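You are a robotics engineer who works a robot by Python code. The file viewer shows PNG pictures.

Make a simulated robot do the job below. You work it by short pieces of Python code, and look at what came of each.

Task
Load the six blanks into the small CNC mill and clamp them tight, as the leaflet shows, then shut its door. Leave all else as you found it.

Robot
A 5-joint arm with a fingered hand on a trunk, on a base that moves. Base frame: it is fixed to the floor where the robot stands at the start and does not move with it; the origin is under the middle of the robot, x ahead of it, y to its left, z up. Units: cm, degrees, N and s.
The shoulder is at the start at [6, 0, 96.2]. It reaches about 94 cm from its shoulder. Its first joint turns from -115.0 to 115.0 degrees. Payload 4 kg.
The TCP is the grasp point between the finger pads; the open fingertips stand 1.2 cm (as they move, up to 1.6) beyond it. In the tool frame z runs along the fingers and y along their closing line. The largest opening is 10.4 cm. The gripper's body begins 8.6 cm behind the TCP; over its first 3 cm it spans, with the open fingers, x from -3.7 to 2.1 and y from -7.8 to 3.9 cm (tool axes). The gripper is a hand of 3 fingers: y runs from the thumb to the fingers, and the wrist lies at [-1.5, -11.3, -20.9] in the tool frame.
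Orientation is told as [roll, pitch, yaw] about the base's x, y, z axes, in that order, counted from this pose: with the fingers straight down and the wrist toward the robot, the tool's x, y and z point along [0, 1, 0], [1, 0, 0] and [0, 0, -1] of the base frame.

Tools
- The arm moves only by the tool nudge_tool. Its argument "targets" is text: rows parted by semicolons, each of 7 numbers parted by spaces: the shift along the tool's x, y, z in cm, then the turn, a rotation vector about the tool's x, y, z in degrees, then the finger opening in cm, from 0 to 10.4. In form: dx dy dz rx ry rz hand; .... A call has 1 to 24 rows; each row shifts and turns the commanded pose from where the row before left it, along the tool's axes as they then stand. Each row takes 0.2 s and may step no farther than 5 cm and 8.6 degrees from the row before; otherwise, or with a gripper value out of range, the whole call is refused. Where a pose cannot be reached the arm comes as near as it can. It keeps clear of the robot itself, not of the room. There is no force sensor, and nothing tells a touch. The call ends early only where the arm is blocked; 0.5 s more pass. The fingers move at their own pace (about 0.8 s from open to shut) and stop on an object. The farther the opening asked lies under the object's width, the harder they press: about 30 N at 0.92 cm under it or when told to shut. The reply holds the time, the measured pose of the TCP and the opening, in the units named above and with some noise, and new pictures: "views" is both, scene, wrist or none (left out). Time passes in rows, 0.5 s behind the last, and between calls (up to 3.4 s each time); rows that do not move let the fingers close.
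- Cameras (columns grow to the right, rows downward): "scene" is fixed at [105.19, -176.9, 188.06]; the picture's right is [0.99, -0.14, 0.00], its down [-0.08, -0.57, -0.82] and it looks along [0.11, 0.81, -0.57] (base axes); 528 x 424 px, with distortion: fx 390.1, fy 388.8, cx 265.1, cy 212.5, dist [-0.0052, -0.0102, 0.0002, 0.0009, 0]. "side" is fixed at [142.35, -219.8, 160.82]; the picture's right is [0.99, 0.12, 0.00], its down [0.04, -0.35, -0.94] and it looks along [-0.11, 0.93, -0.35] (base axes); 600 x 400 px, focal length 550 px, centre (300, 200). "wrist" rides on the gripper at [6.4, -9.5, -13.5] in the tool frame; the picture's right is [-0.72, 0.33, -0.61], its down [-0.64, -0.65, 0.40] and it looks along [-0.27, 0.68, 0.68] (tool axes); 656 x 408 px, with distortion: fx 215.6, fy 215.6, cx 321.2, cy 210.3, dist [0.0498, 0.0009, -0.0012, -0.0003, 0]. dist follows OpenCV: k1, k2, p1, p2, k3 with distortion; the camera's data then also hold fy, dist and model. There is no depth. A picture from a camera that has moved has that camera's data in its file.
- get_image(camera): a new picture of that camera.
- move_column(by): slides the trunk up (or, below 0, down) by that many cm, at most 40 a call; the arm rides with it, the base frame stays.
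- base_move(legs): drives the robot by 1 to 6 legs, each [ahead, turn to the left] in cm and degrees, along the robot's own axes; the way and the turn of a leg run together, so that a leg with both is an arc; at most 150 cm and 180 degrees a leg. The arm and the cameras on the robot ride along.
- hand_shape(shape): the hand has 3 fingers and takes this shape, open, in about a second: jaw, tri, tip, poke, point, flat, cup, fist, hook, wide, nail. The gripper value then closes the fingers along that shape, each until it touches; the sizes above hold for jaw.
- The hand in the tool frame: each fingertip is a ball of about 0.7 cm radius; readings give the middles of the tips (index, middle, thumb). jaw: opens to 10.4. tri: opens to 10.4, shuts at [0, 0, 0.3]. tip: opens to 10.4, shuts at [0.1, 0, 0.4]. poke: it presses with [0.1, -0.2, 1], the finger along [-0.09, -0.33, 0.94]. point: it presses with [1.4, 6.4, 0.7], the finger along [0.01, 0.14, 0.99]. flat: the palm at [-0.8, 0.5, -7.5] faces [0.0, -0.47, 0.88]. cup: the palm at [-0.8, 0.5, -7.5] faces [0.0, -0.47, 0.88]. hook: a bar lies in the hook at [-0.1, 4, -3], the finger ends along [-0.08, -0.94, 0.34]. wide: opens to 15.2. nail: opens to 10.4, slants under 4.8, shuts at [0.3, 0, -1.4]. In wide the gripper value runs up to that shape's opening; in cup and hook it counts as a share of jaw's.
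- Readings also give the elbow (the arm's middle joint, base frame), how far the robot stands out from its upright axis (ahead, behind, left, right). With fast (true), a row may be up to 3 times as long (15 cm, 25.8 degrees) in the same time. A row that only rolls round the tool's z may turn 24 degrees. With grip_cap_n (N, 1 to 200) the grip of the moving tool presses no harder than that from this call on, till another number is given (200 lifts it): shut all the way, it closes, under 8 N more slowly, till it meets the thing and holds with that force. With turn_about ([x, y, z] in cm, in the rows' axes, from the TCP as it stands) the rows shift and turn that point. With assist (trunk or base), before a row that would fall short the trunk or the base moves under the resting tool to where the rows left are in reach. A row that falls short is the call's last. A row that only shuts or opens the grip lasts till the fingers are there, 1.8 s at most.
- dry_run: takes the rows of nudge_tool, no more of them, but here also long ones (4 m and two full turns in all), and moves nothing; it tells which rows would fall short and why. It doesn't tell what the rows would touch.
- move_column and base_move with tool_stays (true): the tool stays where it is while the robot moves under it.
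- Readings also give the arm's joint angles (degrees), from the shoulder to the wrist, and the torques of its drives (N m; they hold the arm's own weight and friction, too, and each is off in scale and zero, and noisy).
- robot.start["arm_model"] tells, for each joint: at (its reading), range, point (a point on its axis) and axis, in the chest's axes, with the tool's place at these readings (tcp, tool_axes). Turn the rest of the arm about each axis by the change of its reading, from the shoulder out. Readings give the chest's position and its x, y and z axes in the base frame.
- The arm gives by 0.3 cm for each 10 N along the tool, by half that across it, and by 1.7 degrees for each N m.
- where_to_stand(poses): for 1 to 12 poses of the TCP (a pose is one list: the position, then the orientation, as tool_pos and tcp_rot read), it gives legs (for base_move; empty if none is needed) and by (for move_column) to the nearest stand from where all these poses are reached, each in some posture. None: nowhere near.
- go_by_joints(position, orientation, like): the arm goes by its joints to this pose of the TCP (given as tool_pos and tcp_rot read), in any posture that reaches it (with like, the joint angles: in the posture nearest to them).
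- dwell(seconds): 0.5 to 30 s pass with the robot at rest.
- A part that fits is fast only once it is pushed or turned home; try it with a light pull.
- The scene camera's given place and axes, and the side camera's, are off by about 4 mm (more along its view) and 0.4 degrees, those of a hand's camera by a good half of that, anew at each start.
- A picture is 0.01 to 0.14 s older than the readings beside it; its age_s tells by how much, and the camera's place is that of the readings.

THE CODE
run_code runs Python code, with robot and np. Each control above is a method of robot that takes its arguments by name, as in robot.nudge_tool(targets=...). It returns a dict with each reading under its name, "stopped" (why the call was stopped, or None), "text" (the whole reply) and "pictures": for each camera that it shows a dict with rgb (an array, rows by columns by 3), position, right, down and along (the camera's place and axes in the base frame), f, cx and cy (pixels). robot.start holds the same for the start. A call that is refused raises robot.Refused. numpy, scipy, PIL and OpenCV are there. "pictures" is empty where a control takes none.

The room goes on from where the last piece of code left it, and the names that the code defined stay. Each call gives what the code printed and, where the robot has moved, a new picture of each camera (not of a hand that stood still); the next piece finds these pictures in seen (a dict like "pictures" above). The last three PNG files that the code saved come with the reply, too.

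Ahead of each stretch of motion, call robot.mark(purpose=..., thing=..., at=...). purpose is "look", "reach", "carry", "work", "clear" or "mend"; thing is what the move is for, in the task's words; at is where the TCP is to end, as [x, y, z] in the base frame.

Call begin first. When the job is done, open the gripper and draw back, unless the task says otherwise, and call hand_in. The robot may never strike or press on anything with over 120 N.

Request:
begin()

```text
The code runs in /workdir/runs/start0.
time: 0.0
tool_pos: [36.68, 23.48, 134.1]
tcp_rot: [0.3, 0.0, 34.6]
width: 10.35
shape: jaw
fingertips: [[0.63, 5.78, 0.29], [-1.13, 5.9, 0.38], [0.01, -5.85, 0.22]]
joint angles: [-35.1, -4.0, 0.0, 56.4, 0.0, 90.7, 0.6]
joint torques: [-0.08, -7.68, -0.86, -5.85, 0.07, -0.75, 0.1]
elbow: [7.0, 0.75, 130.48]
trunk travel left (down, up): [-47.5, 51.5]
robot x, y, heading: [0.05, -0.01, -0.0]
stands out: [44.0, 28.6, 32.6, 32.6]
chest position: [-0.03, 0.1, 96.26]
chest axes: [[1.0, 0.0, 0.0], [0.0, 1.0, -0.0001], [0.0, 0.0001, 1.0]]
at 0 s; pictures: scene, wrist, side
```

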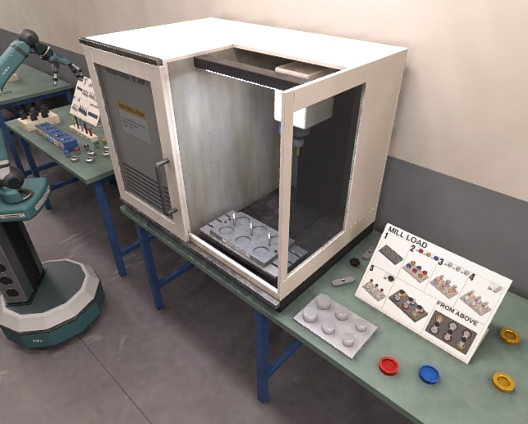

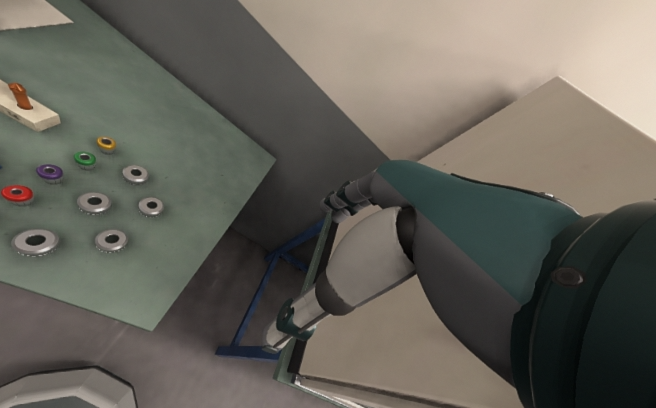

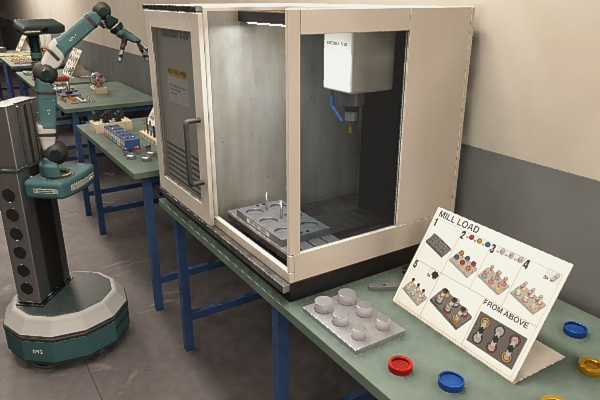

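```python
import cv2, json
from PIL import Image
S=robot.start
print(S.keys())
print(S['arm_model'])
for k,p in S['pictures'].items():
    print(k,{a:b for a,b in p.items() if a!='rgb'}, p['rgb'].shape)
def crop(p,box,s,name):
    im=Image.fromarray(p['rgb'] if isinstance(p,dict) else p).crop(box)
    im=im.resize((int(im.width*s),int(im.height*s)),Image.LANCZOS); im.save(name)
crop(S['pictures']['side'],(380,195,600,400),5,'a.png')
crop(S['pictures']['scene'],(340,210,528,400),5,'b.png')
crop(S['pictures']['side'],(200,170,420,380),5,'c.png')
```

```text
dict_keys(['stopped', 'text', 'time', 'tool_pos', 'tcp_rot', 'width', 'shape', 'fingertips', 'joint angles', 'joint torques', 'elbow', 'trunk travel left (down, up)', 'robot x, y, heading', 'stands out', 'chest position', 'chest axes', 'pictures', 'arm_model'])
{'at': [-35.07, -4.03, 0.0, 56.35, 0.0, 90.69, 0.56], 'range': [[-112.0, 112.0], [-18.0, 155.0], [0.0, 0.0], [2.0, 147.0], [0.0, 0.0], [-115.0, 115.0], [-172.0, 172.0]], 'point': [[6.0, -0.01, -9.99], [6.0, -0.01, 0.01], [5.41, -0.42, 10.16], [7.1, 0.76, 34.12], [12.58, 4.6, 44.02], [28.2, 15.56, 58.76], [31.65, 17.98, 53.17]], 'axis': [[0.0, 0.0001, -1.0], [-0.5745, 0.8185, 0.0001], [0.0, 0.0, 0.0], [-0.5745, 0.8185, 0.0001], [0.0, 0.0, 0.0], [-0.5745, 0.8185, 0.0001], [0.4925, 0.3458, -0.7987]], 'slides': [False, False, False, False, False, False, False], 'tcp': [36.61, 23.36, 37.85], 'tool_axes': [[-0.568, 0.823, 0.006], [0.823, 0.568, -0.0001], [-0.0035, 0.0049, -1.0]]}
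scene {'position': array([ 105.19, -176.9 ,  188.06]), 'right': array([ 0.9904, -0.138 ,  0.    ]), 'down': array([-0.0788, -0.5652, -0.8212]), 'along': array([ 0.1133,  0.8133, -0.5707]), 'f': 390.1, 'cx': 265.1, 'cy': 212.5, 'fy': 388.8, 'dist': array([-0.0052, -0.0102,  0.0002,  0.0009,  0.    ]), 'model': 'radial', 'age_s': 0.124} (424, 528, 3)
wrist {'position': array([ 25.14,  23.27, 147.54]), 'right': array([ 0.6781, -0.4094,  0.6104]), 'down': array([-0.1744, -0.8964, -0.4075]), 'along': array([ 0.714 ,  0.1699, -0.6792]), 'f': 215.6, 'cx': 321.2, 'cy': 210.3, 'fy': 215.6, 'dist': array([ 0.0498,  0.0009, -0.0012, -0.0003,  0.    ]), 'model': 'radial', 'age_s': 0.111} (408, 656, 3)
side {'position': array([ 142.35, -219.8 ,  160.82]), 'right': array([0.993 , 0.1182, 0.    ]), 'down': array([ 0.0412, -0.346 , -0.9373]), 'along': array([-0.1108,  0.9307, -0.3485]), 'f': 549.5, 'cx': 300.0, 'cy': 200.0, 'age_s': 0.118} (400, 600, 3)
at 0 s; pictures: a.png, b.png, c.png
```

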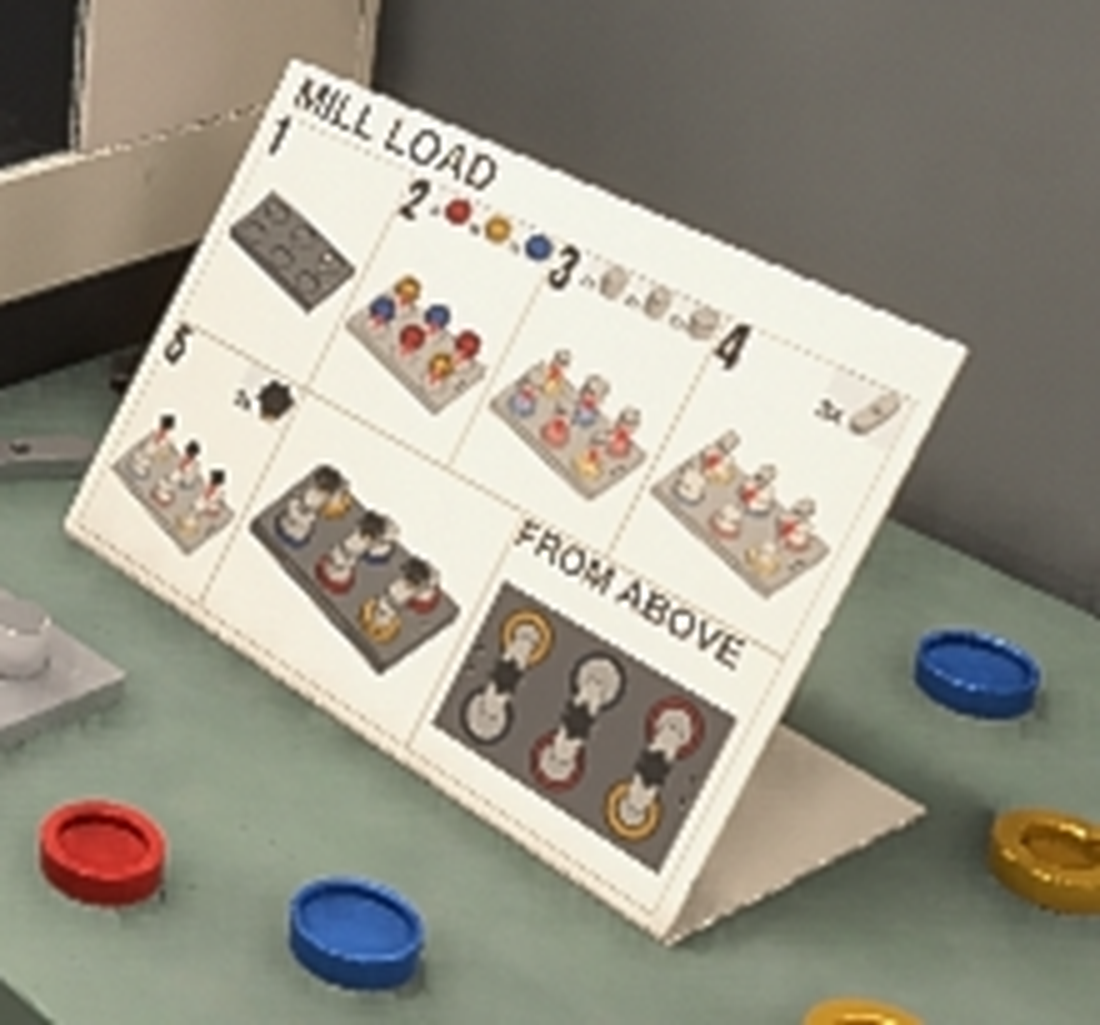

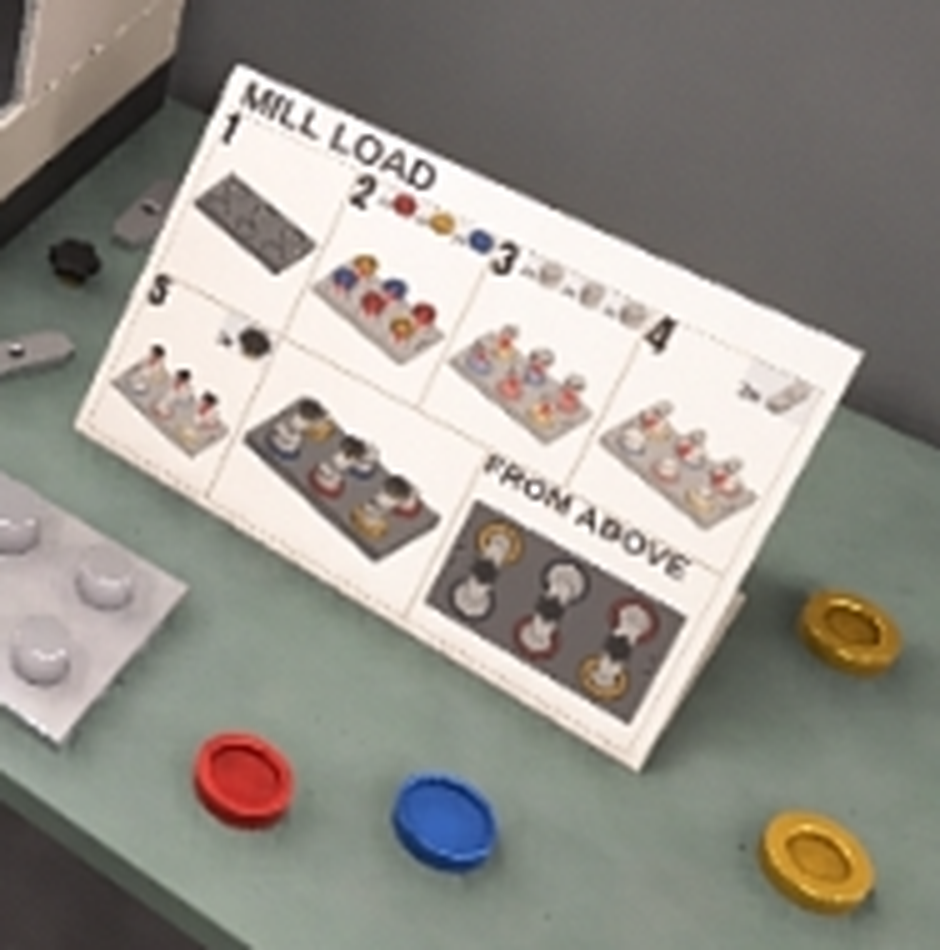

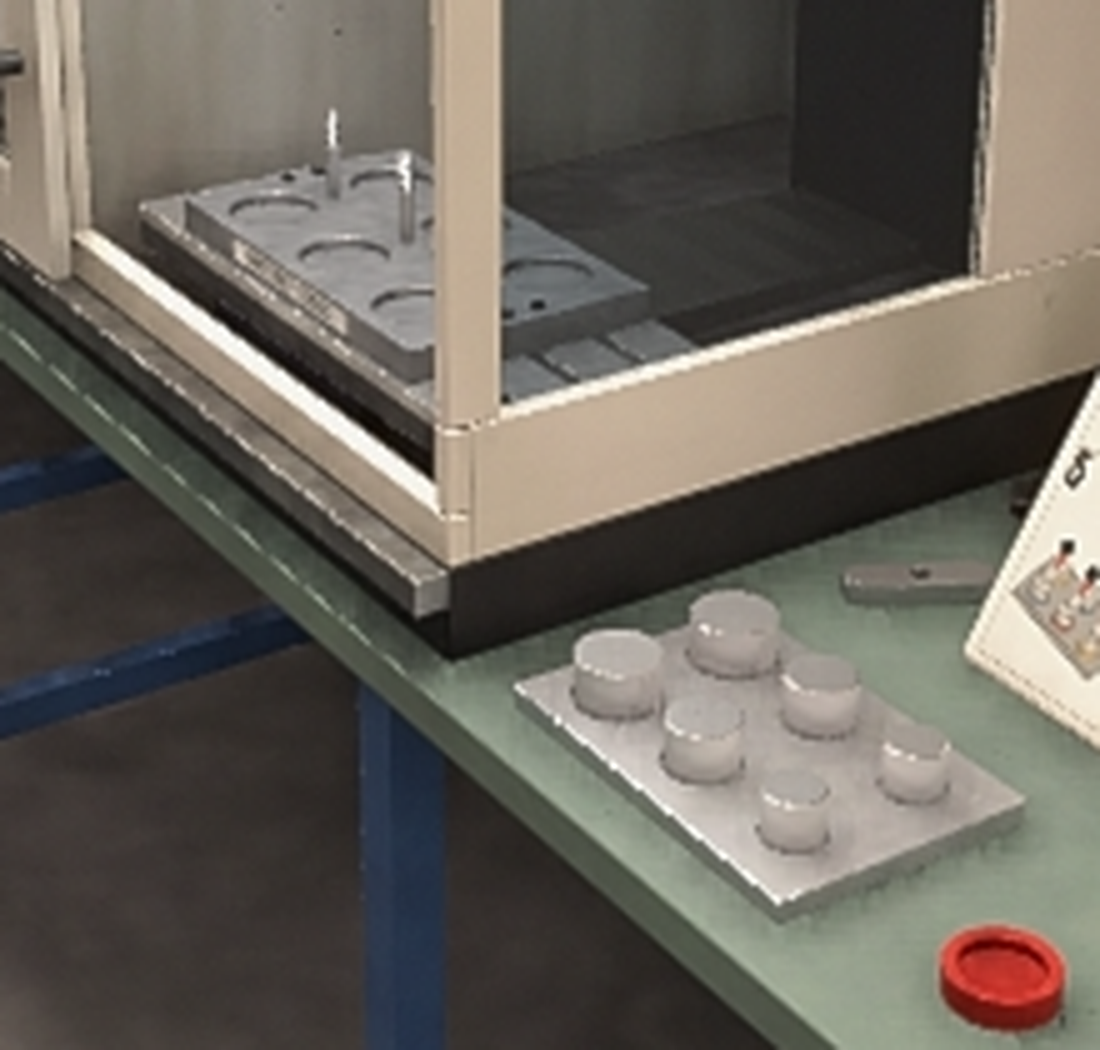

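```python
import time
def avg(cam,n=8):
    ps=[robot.get_image(camera=cam)['pictures'][cam] for i in range(n)]
    p=dict(ps[-1]); p['rgb']=np.clip(np.mean([q['rgb'].astype(float) for q in ps],0)+.5,0,255).astype(np.uint8)
    return p
t=time.time()
sc0=avg('scene',10); sd0=avg('side',10)
print(time.time()-t)
crop(sc0,(0,0,528,424),2.6,'a.png')
crop(sd0,(0,0,600,400),2.6,'b.png')
crop(sc0,(180,170,400,370),6,'c.png')
print(robot.get_image(camera='scene')['text'])
```

```text
10.841459512710571
taken
at 0 s; pictures: a.png, b.png, c.png
```

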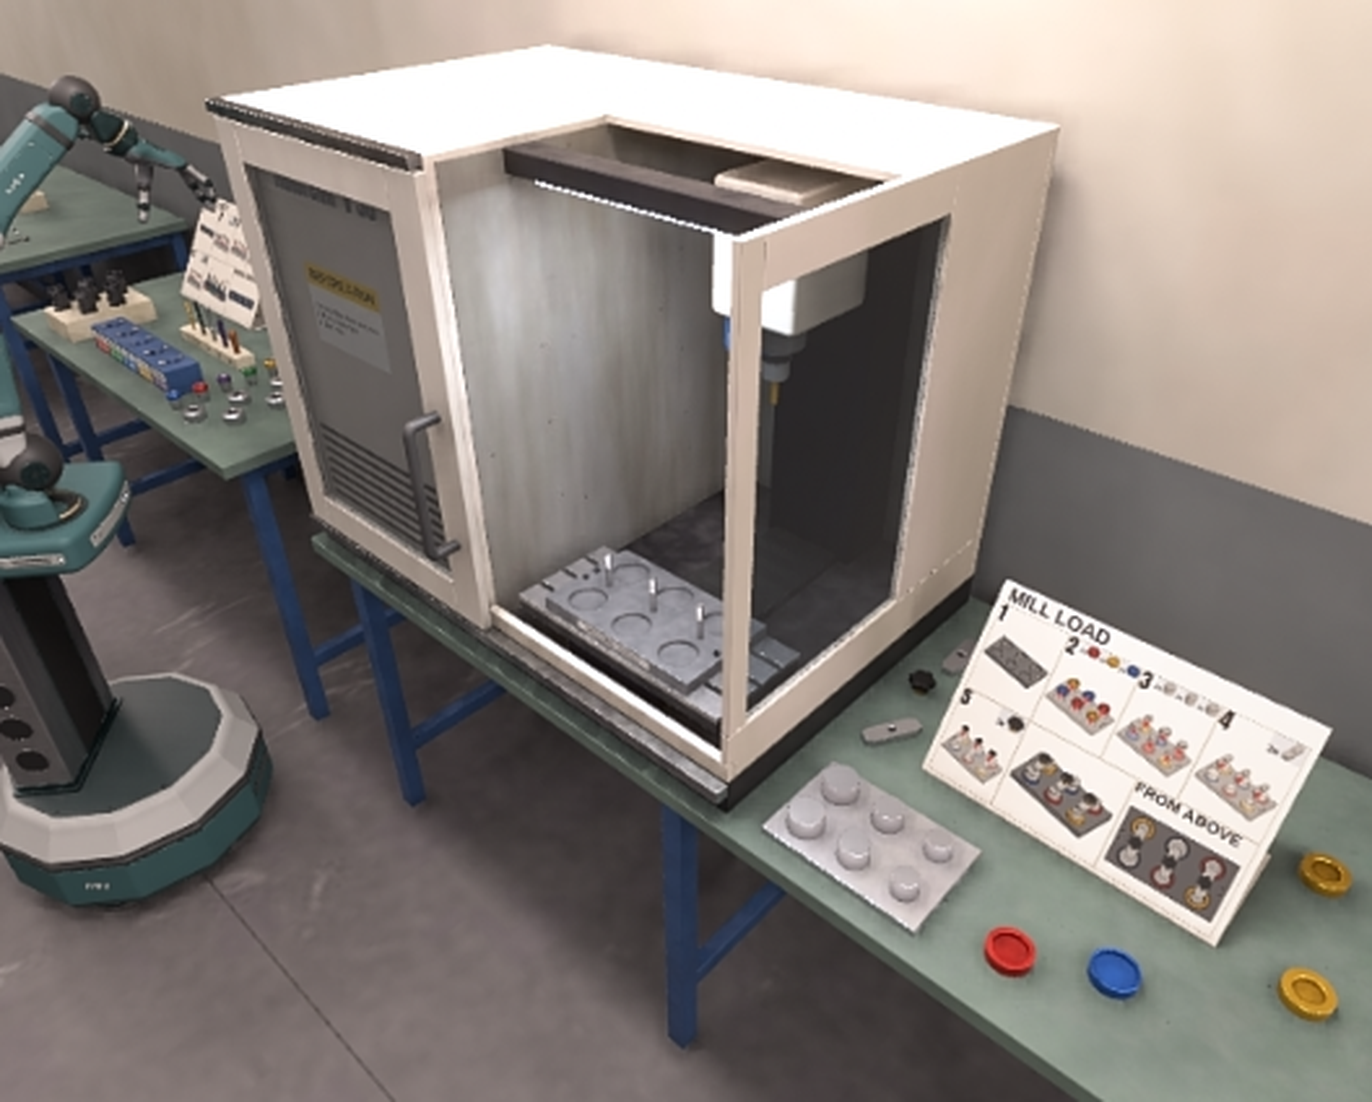

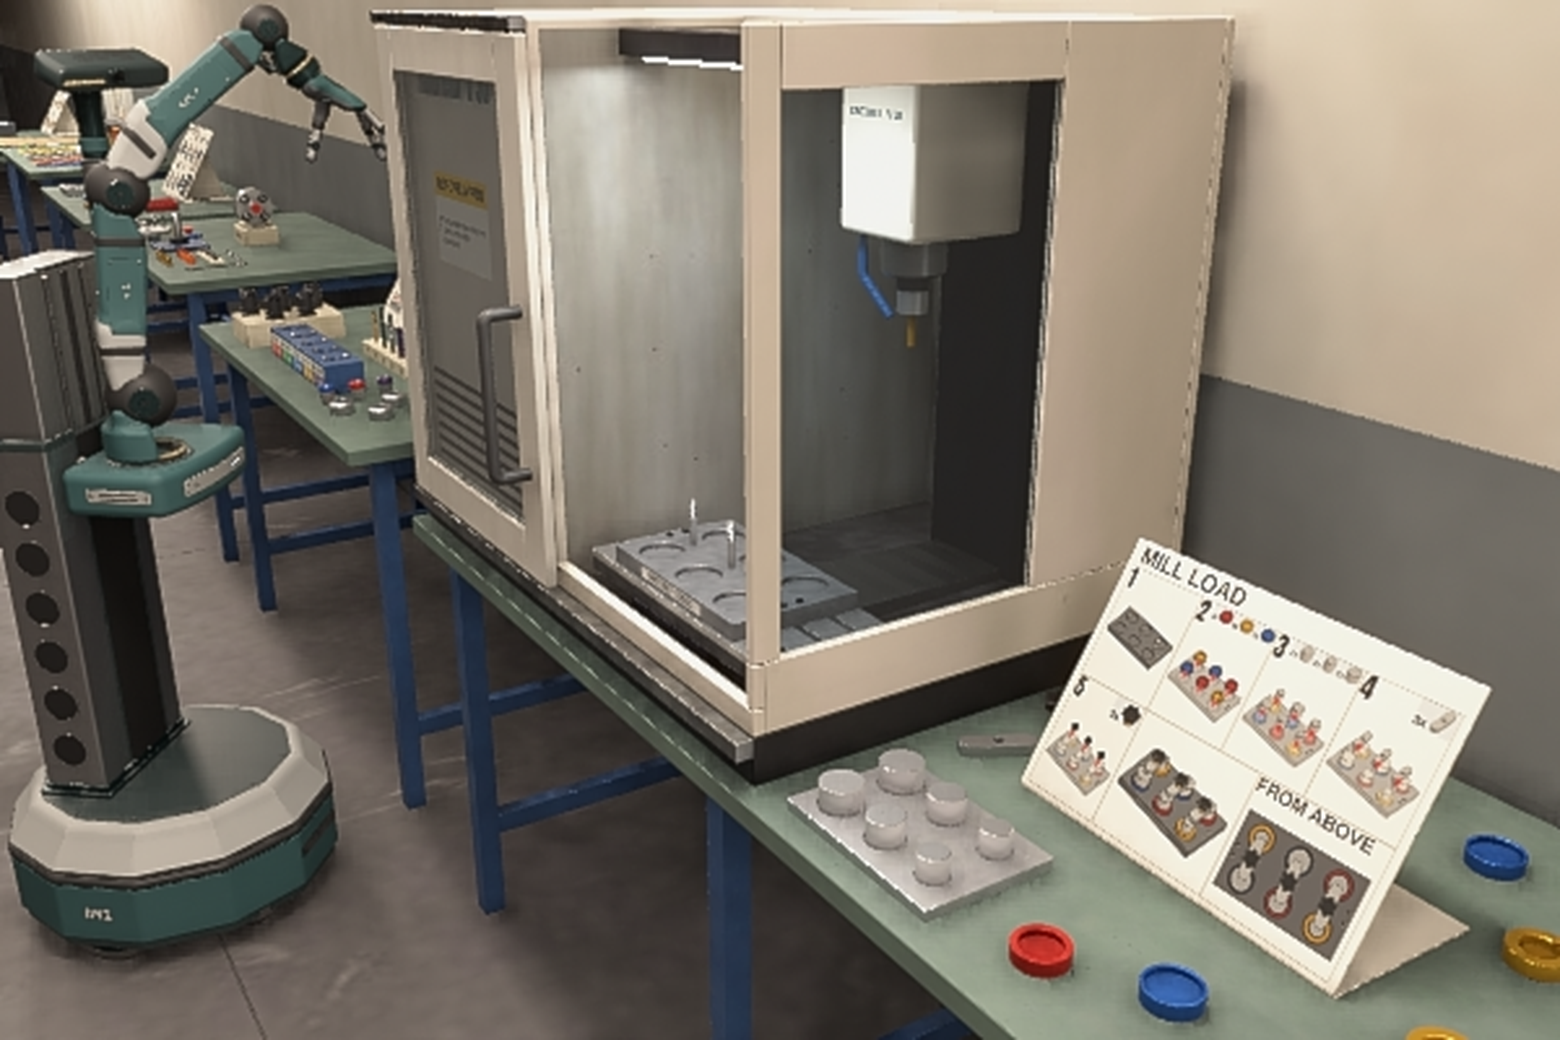

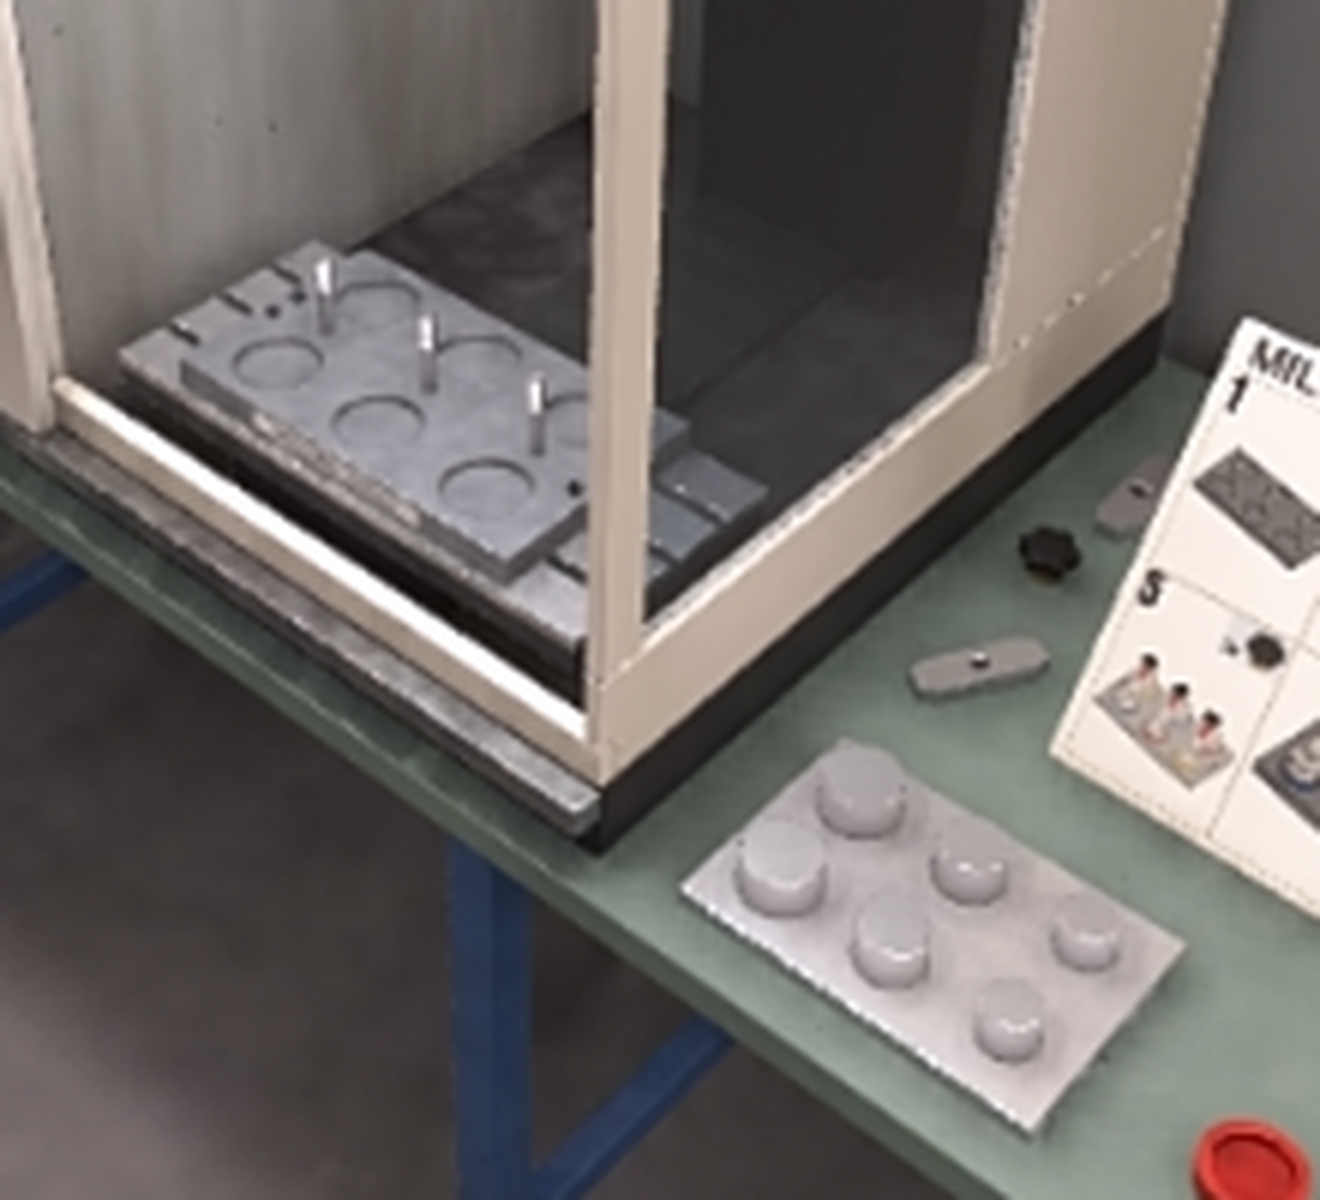

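```python
def ray(p,uv):
    u,v=uv
    K=np.array([[p['f'],0,p['cx']],[0,p.get('fy',p['f']),p['cy']],[0,0,1]])
    d=np.array(p.get('dist',np.zeros(5)),float)
    x,y=cv2.undistortPoints(np.array([[[u,v]]],float),K,d)[0,0]
    r=x*np.array(p['right'])+y*np.array(p['down'])+np.array(p['along'])
    return np.array(p['position'],float),r/np.linalg.norm(r)
def proj(p,X):
    X=np.atleast_2d(X)-p['position']
    c=np.stack([X@p['right'],X@p['down'],X@p['along']],1)
    x,y=c[:,0]/c[:,2],c[:,1]/c[:,2]
    k1,k2,p1,p2,k3=p.get('dist',np.zeros(5)); r2=x*x+y*y; g=1+k1*r2+k2*r2**2+k3*r2**3
    xd=x*g+2*p1*x*y+p2*(r2+2*x*x); yd=y*g+p1*(r2+2*y*y)+2*p2*x*y
    return np.stack([p['f']*xd+p['cx'],p.get('fy',p['f'])*yd+p['cy']],1)
def tri(*obs):
    A=np.zeros((3,3));b=np.zeros(3);rs=[ray(p,uv) for p,uv in obs]
    for o,d in rs:
        M=np.eye(3)-np.outer(d,d);A+=M;b+=M@o
    X=np.linalg.solve(A,b)
    return X,max(np.linalg.norm(np.cross(X-o,d)) for o,d in rs)
def onz(p,uv,z):
    o,d=ray(p,uv);return o+d*(z-o[2])/d[2]
def C(x0,y0,s): return lambda X,Y:(x0+X/s-.5,y0+Y/s-.5)
a=C(180,170,6);b=C(200,170,5);A=C(0,0,2.6)
np.set_printoptions(precision=2,suppress=True,linewidth=150)
pts={'stud1top':(a(323,260),b(332,110)),'stud1base':(a(326,332),b(334,197)),'stud2top':(a(427,313),b(405,153)),'stud2base':(a(429,391),b(407,241)),
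'trayL':(a(682,887),b(514,686)),'trayF':(a(1030,1127),b(781,906)),'trayR':(a(1187,944),b(1026,799)),'millbot':(a(598,855),b(453,658)),
'strap':(a(980,660),b(921,571)),'pFL':(a(279,362),b(274,209)),'pFM':(a(380,421),b(345,251)),'plateFL':(a(183,360),b(186,198)),'plateBR':(a(690,425),b(648,287)),
'red':(A(1009,945),A(1041,943)),'blue':(A(1115,968),A(1173,985)),'goldback':(A(1325,869),A(1535,945)),
'leafTL':(A(1006,580),A(1140,538)),'leafTR':(A(1333,729),A(1491,688)),'leafBL':(A(923,768),A(1022,783)),'leafBR':(A(1216,946),A(1335,995)),
'milltopFR':(A(738,238),A(752,22)),'milltopBR':(A(1060,127),A(1235,17)),'milltopFL':(A(207,101),A(372,13)),'railend':(A(420,157),A(522,17)),
'handleTop':(A(410,430),A(484,318)),'handleBot':(A(432,555),A(497,478)),'handleTopRoot':(A(437,418),A(518,314)),'handleBotRoot':(A(455,546),A(527,476)),
'tooltip':(A(775,404),A(911,347)),'tableFL':(A(312,540),A(413,518)),'sillL':(a(58,385),b(82,235)),'doorbotR':(A(485,628),A(553,587)),
'headbotFR':(A(797,337),A(915,243)),'lightL':(A(505,150),A(620,32)),'tableOther':(A(225,470),A(350,455))}
for k,(u,v) in pts.items():
    X,e=tri((sc0,u),(sd0,v));print(k,X,round(e,2))
```

```text
stud1top [110.35 -48.58  99.17] 0.11
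stud1base [110.26 -47.93  92.67] 0.07
stud2top [116.46 -55.36  98.95] 0.03
stud2base [116.49 -55.71  92.9 ] 0.06
trayL [127.38 -88.22  80.08] 0.07
trayF [ 142.53 -106.23   79.72] 0.03
trayR [154.87 -96.4   80.32] 0.07
millbot [123.26 -84.17  79.05] 0.11
strap [150.07 -72.76  80.25] 0.07
pFL [106.85 -51.39  93.02] 0.02
pFM [112.97 -58.99  93.37] 0.06
plateFL [100.53 -50.29  93.07] 0.07
plateBR [132.69 -61.89  93.12] 0.01
red [ 152.96 -110.03   80.14] 0.05
blue [ 163.96 -114.84   80.35] 0.07
goldback [ 196.95 -105.76   80.77] 0.22
leafTL [164.06 -70.7  104.82] 0.06
leafTR [ 189.68 -104.04  105.1 ] 0.15
leafBL [152.51 -79.95  78.9 ] 0.1
leafBR [ 177.98 -113.23   79.36] 0.08
milltopFR [123.09 -82.   157.92] 0.2
milltopBR [173.31 -42.38 158.02] 0.09
milltopFL [ 55.67  -4.41 157.58] 0.12
railend [ 90.47 -45.08 157.74] 0.15
handleTop [ 83.93 -47.31 121.95] 0.05
handleBot [ 83.87 -46.79 100.41] 0.11
handleTopRoot [ 87.37 -43.96 121.85] 0.03
handleBotRoot [ 87.09 -44.02  99.89] 0.11
tooltip [137.66 -38.07 117.61] 0.07
tableFL [55.17 -5.98 78.57] 0.12
sillL [ 91.57 -44.9   87.76] 0.08
doorbotR [ 90.02 -45.31  84.41] 0.23
headbotFR [138.   -47.73 132.6 ] 0.09
lightL [100.28 -35.8  155.96] 0.04
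tableOther [32.79 22.17 79.81] 0.02
at 0 s; pictures: none, as the robot has not moved
```

```python
TH=np.radians(39.5); V=np.array([np.cos(TH),np.sin(TH),0]); U=np.array([np.sin(TH),-np.cos(TH),0]); O=np.array([123.26,-84.17,0])
def toB(X): X=np.array(X,float); return np.array([(X-O)@U,(X-O)@V,X[2]])
def toW(b): return O+b[0]*U+b[1]*V+np.array([0,0,b[2]])
for k,(u,v) in pts.items():
    X,e=tri((sc0,u),(sd0,v));print(k,toB(X))
print('robot',toB([0,0,0]))
def rect(p,z,u0,u1,v0,v1,s,name=None,grid=5):
    uu,vv=np.meshgrid(np.arange(u0,u1,1/s),np.arange(v1,v0,-1/s))
    X=O+uu.reshape(-1,1)*U+vv.reshape(-1,1)*V+np.array([0,0,z])
    q=proj(p,X).astype(np.float32)
    bad=((X-p['position'])@p['along'])<0.25*np.linalg.norm(X-p['position'],axis=1); q[bad]=-10
    im=cv2.remap(p['rgb'],q[:,0].reshape(uu.shape),q[:,1].reshape(uu.shape),cv2.INTER_CUBIC)
    if grid:
        for g in np.arange(np.ceil(u0/grid)*grid,u1,grid):
            x=int(round((g-u0)*s)); cv2.line(im,(x,0),(x,10),(255,255,0),1); cv2.putText(im,'%g'%g,(x+2,22),0,.4,(255,255,0),1)
            for h in np.arange(np.ceil(v0/grid)*grid,v1,grid):
                y=int(round((v1-h)*s)); cv2.drawMarker(im,(x,y),(0,255,255),cv2.MARKER_CROSS,5,1)
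        for h in np.arange(np.ceil(v0/grid)*grid,v1,grid):
            y=int(round((v1-h)*s)); cv2.putText(im,'%g'%h,(2,y-2),0,.4,(255,255,0),1)
    if name: Image.fromarray(im).save(name)
    return im
rect(sc0,80,-10,100,-10,75,12,'a.png',10)
rect(sd0,80,-10,100,-10,75,12,'b.png',10)
Image.fromarray(np.vstack([rect(sc0,93,-50,5,0,30,22),rect(sd0,93,-50,5,0,30,22)])).save('c.png')
```

```text
stud1top [-35.68  12.68  99.17]
stud1base [-36.23  13.03  92.67]
stud2top [-26.56  13.08  98.95]
stud2base [-26.27  12.88  92.9 ]
trayL [ 5.75  0.61 80.08]
trayF [29.28  0.84 79.72]
trayR [29.54 16.61 80.32]
millbot [ 0.    0.   79.05]
strap [ 8.25 27.95 80.25]
pFL [-35.74   8.19  93.02]
pFM [-25.98   8.07  93.37]
plateFL [-40.6    4.01  93.07]
plateBR [-11.19  21.45  93.12]
red [38.85  6.47 80.14]
blue [49.55 11.9  80.35]
goldback [63.53 43.13 80.77]
leafTL [ 15.56  40.05 104.82]
leafTR [ 57.58  38.61 105.1 ]
leafBL [15.35 25.26 78.9 ]
leafBR [57.23 23.73 79.36]
milltopFR [ -1.78   1.25 157.92]
milltopBR [ -0.41  65.21 158.02]
milltopFL [-104.54   -1.42  157.58]
railend [-51.02  -0.44 157.74]
handleTop [-53.46  -6.9  121.95]
handleBot [-53.9   -6.62 100.41]
handleTopRoot [-53.86  -2.12 121.85]
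handleBotRoot [-53.99  -2.37  99.89]
tooltip [-26.42  40.44 117.61]
tableFL [-103.64   -2.81   78.57]
sillL [-50.46   0.53  87.76]
doorbotR [-51.12  -0.93  84.41]
headbotFR [-18.74  34.55 132.6 ]
lightL [-51.94  13.03 155.96]
tableOther [-139.6    -2.17   79.81]
robot [-143.35  -41.57    0.  ]
at 0 s; pictures: a.png, b.png, c.png
```

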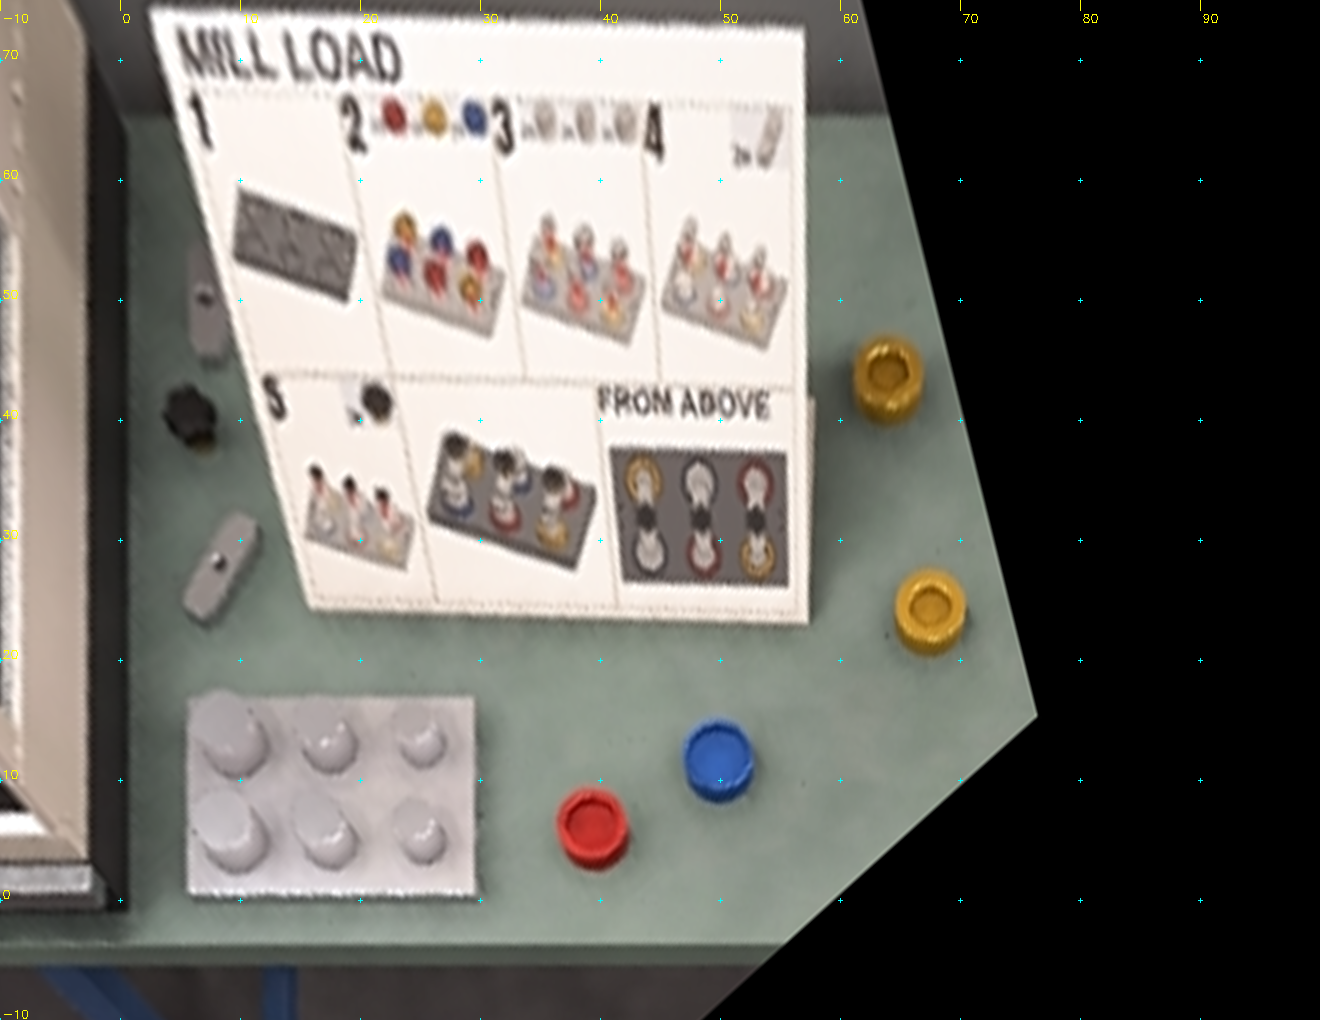

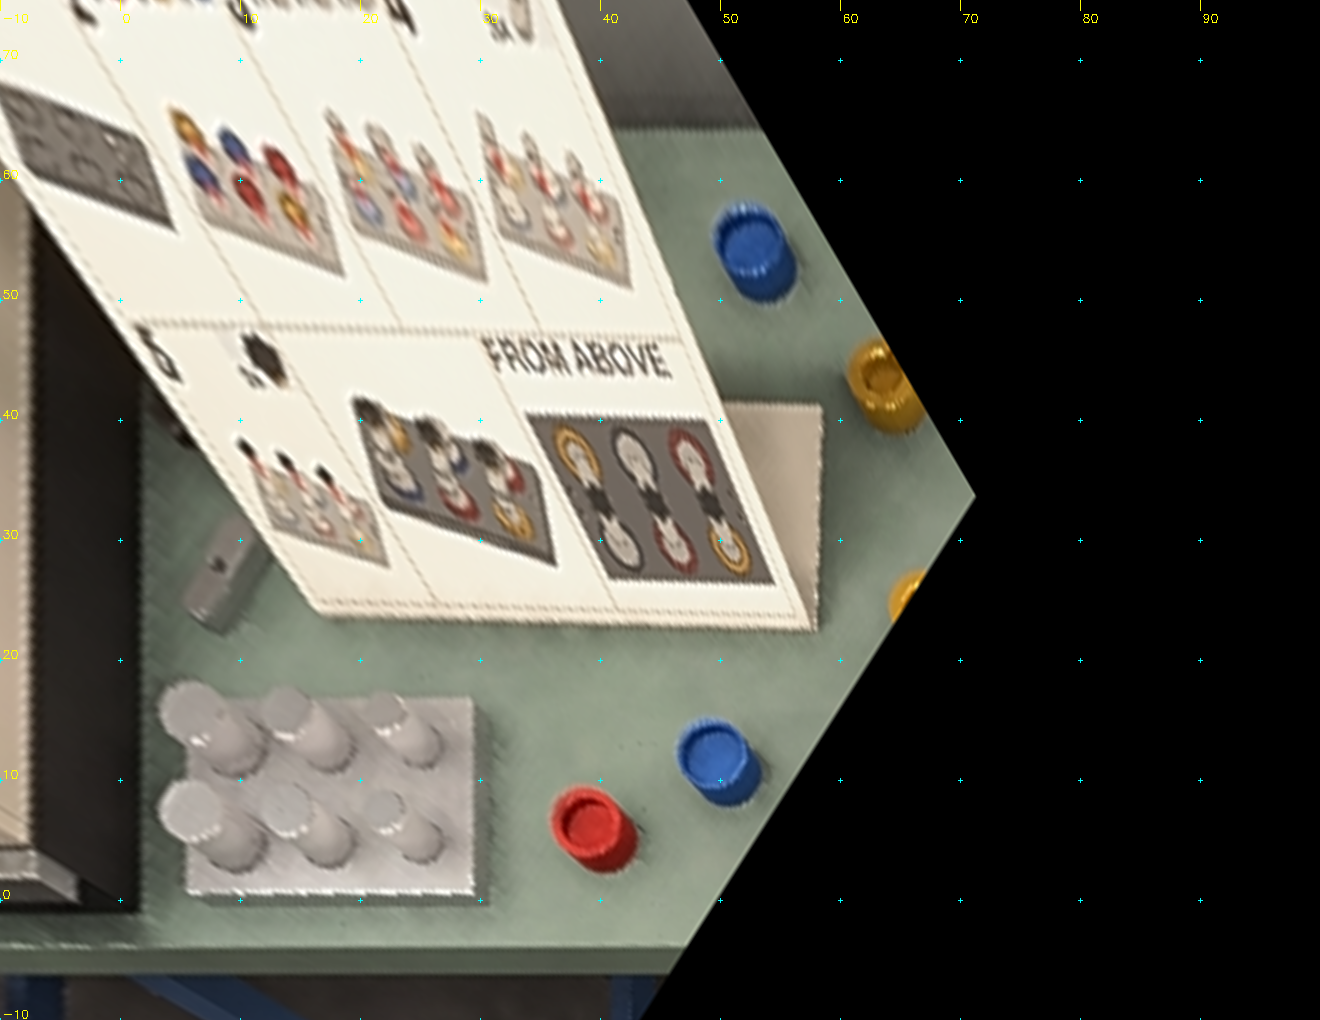

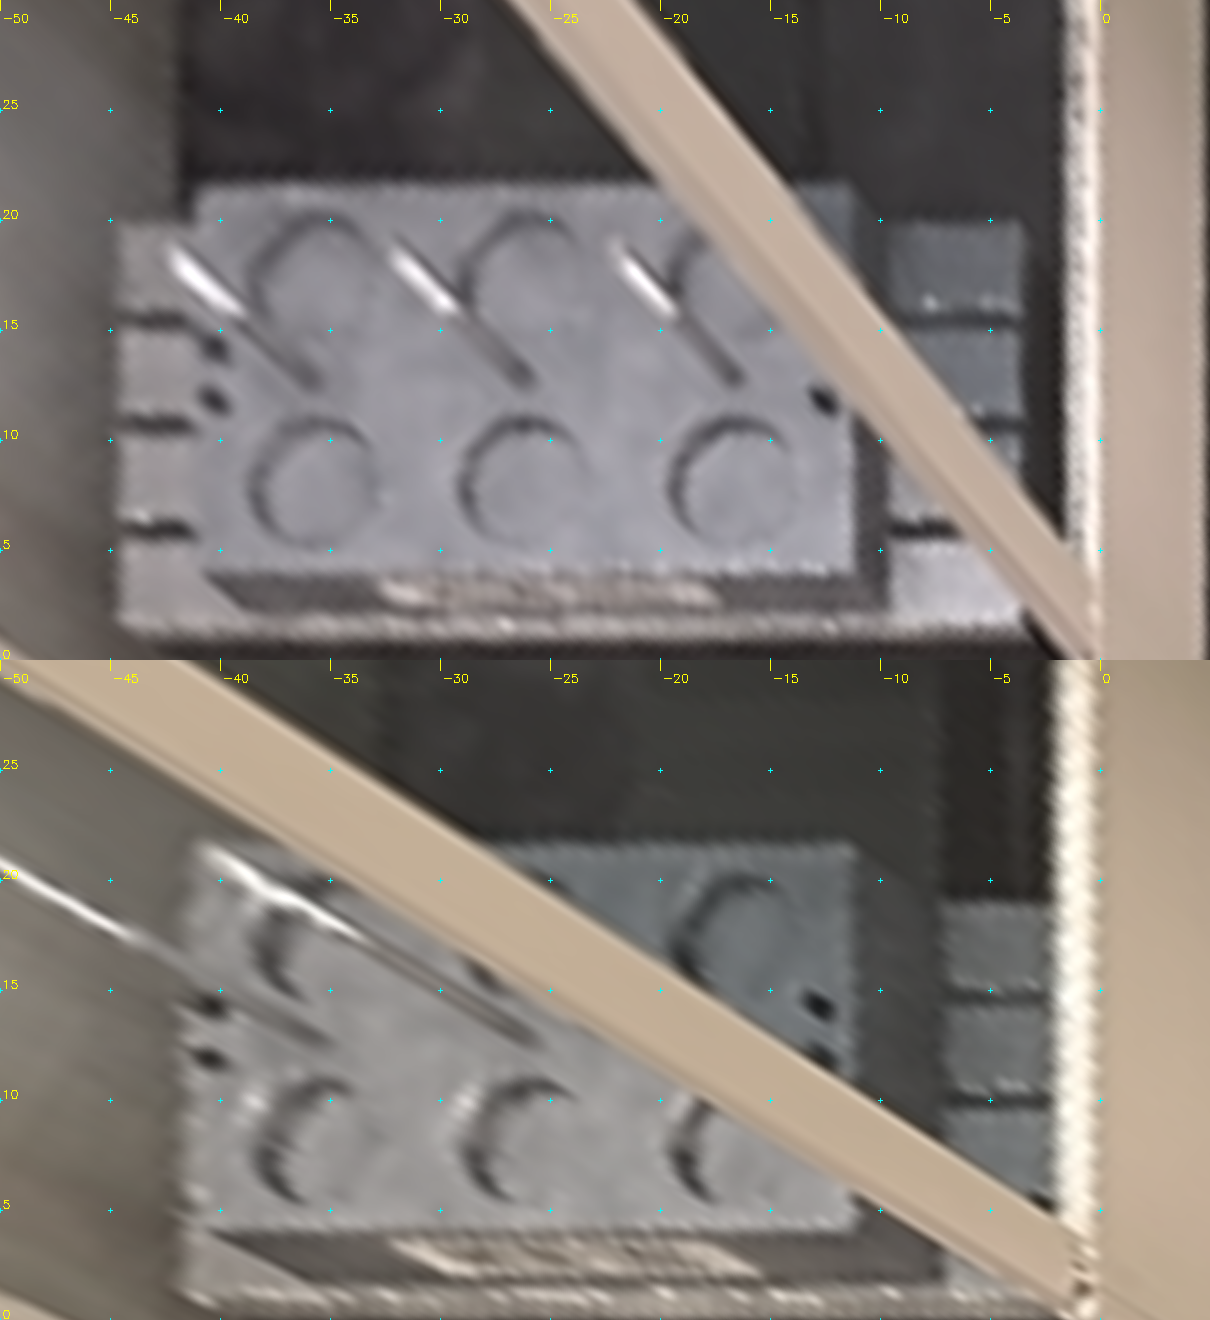

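```python
crop(sd0,(60,0,160,90),10,'a.png')
crop(sc0,(0,20,100,110),10,'b.png')
from scipy.spatial.transform import Rotation as Rot
from scipy.optimize import least_squares
AM=S['arm_model']
JI=[0,1,3,5,6]
def fk_chest(q):
    # q: 5 joint angles; returns R,p in the chest frame and the joint points
    R=np.eye(3);t=np.zeros(3);P=[]
    for k,j in enumerate(JI):
        ax=np.array(AM['axis'][j]);ax/=np.linalg.norm(ax);pt=np.array(AM['point'][j])
        P.append(R@pt+t)
        Rj=Rot.from_rotvec(ax*np.radians(q[k]-AM['at'][j])).as_matrix()
        t=t+R@(pt-Rj@pt);R=R@Rj
    T=np.array(AM['tool_axes']).T; uu,_,vv=np.linalg.svd(T);T=uu@vv
    return R@T,R@np.array(AM['tcp'])+t,np.array(P)
R0=np.array([[0,1,0],[1,0,0],[0,0,-1.]]).T
def rpy2R(r): return Rot.from_euler('xyz',r,degrees=True).as_matrix()@R0
def R2rpy(R): return Rot.from_matrix(R@R0.T).as_euler('xyz',degrees=True)
R,p,P=fk_chest([AM['at'][j] for j in JI]);print(R2rpy(R),p+S['chest position'])
R,p,P=fk_chest([0,0,53,90,0]);print(R2rpy(R),p,P,R.T@(P[3]-p))
for nm,(u,v) in {'leg1foot':(A(412,803),A(491,910)),'leg0foot':(A(318,717),A(414,806)),'chestcorner':(A(85,545),A(160,490)),'elbowcap':(A(72,95),A(268,22))}.items():
    X,e=tri((sc0,u),(sd0,v));print(nm,toB(X),X,e)
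print('leg2',toB(onz(sc0,A(682,1046),0)), toB(onz(sc0,A(668,1040),0)),toB(onz(sc0,A(696,1036),0)))
print('leg1',toB(onz(sc0,A(412,805),0)))
rect(sc0,0,-160,80,-90,80,5,'c.png',20)
```

```text
[ 0.34  0.01 34.61] [ 36.58  23.46 134.11]
[ 0.01 -0.   -0.01] [47.16  1.49 37.35] [[ 6.   -0.01 -9.99]
 [ 6.   -0.01  0.01]
 [ 9.74 -0.01 33.94]
 [35.8  -0.02 58.27]
 [40.02 -0.03 52.68]] [ -1.52 -11.35 -20.92]
leg1foot [-100.92    3.81    0.27] [62.01 -3.88  0.27] 0.25798779330924165
leg0foot [-144.22    4.17    0.03] [34.74 29.77  0.03] 0.16712620388756183
chestcorner [-123.28  -36.81   84.61] [ 16.44 -12.46  84.61] 1.0262269653288163
elbowcap [-138.47   -8.57  155.64] [ 28.57  17.23 155.64] 0.5843480262825457
leg2 [-12.3    3.35   0.  ] [-15.09   2.41   0.  ] [-11.67   6.65   0.  ]
leg1 [-100.6     3.28   -0.  ]
at 0 s; pictures: a.png, b.png, c.png
```

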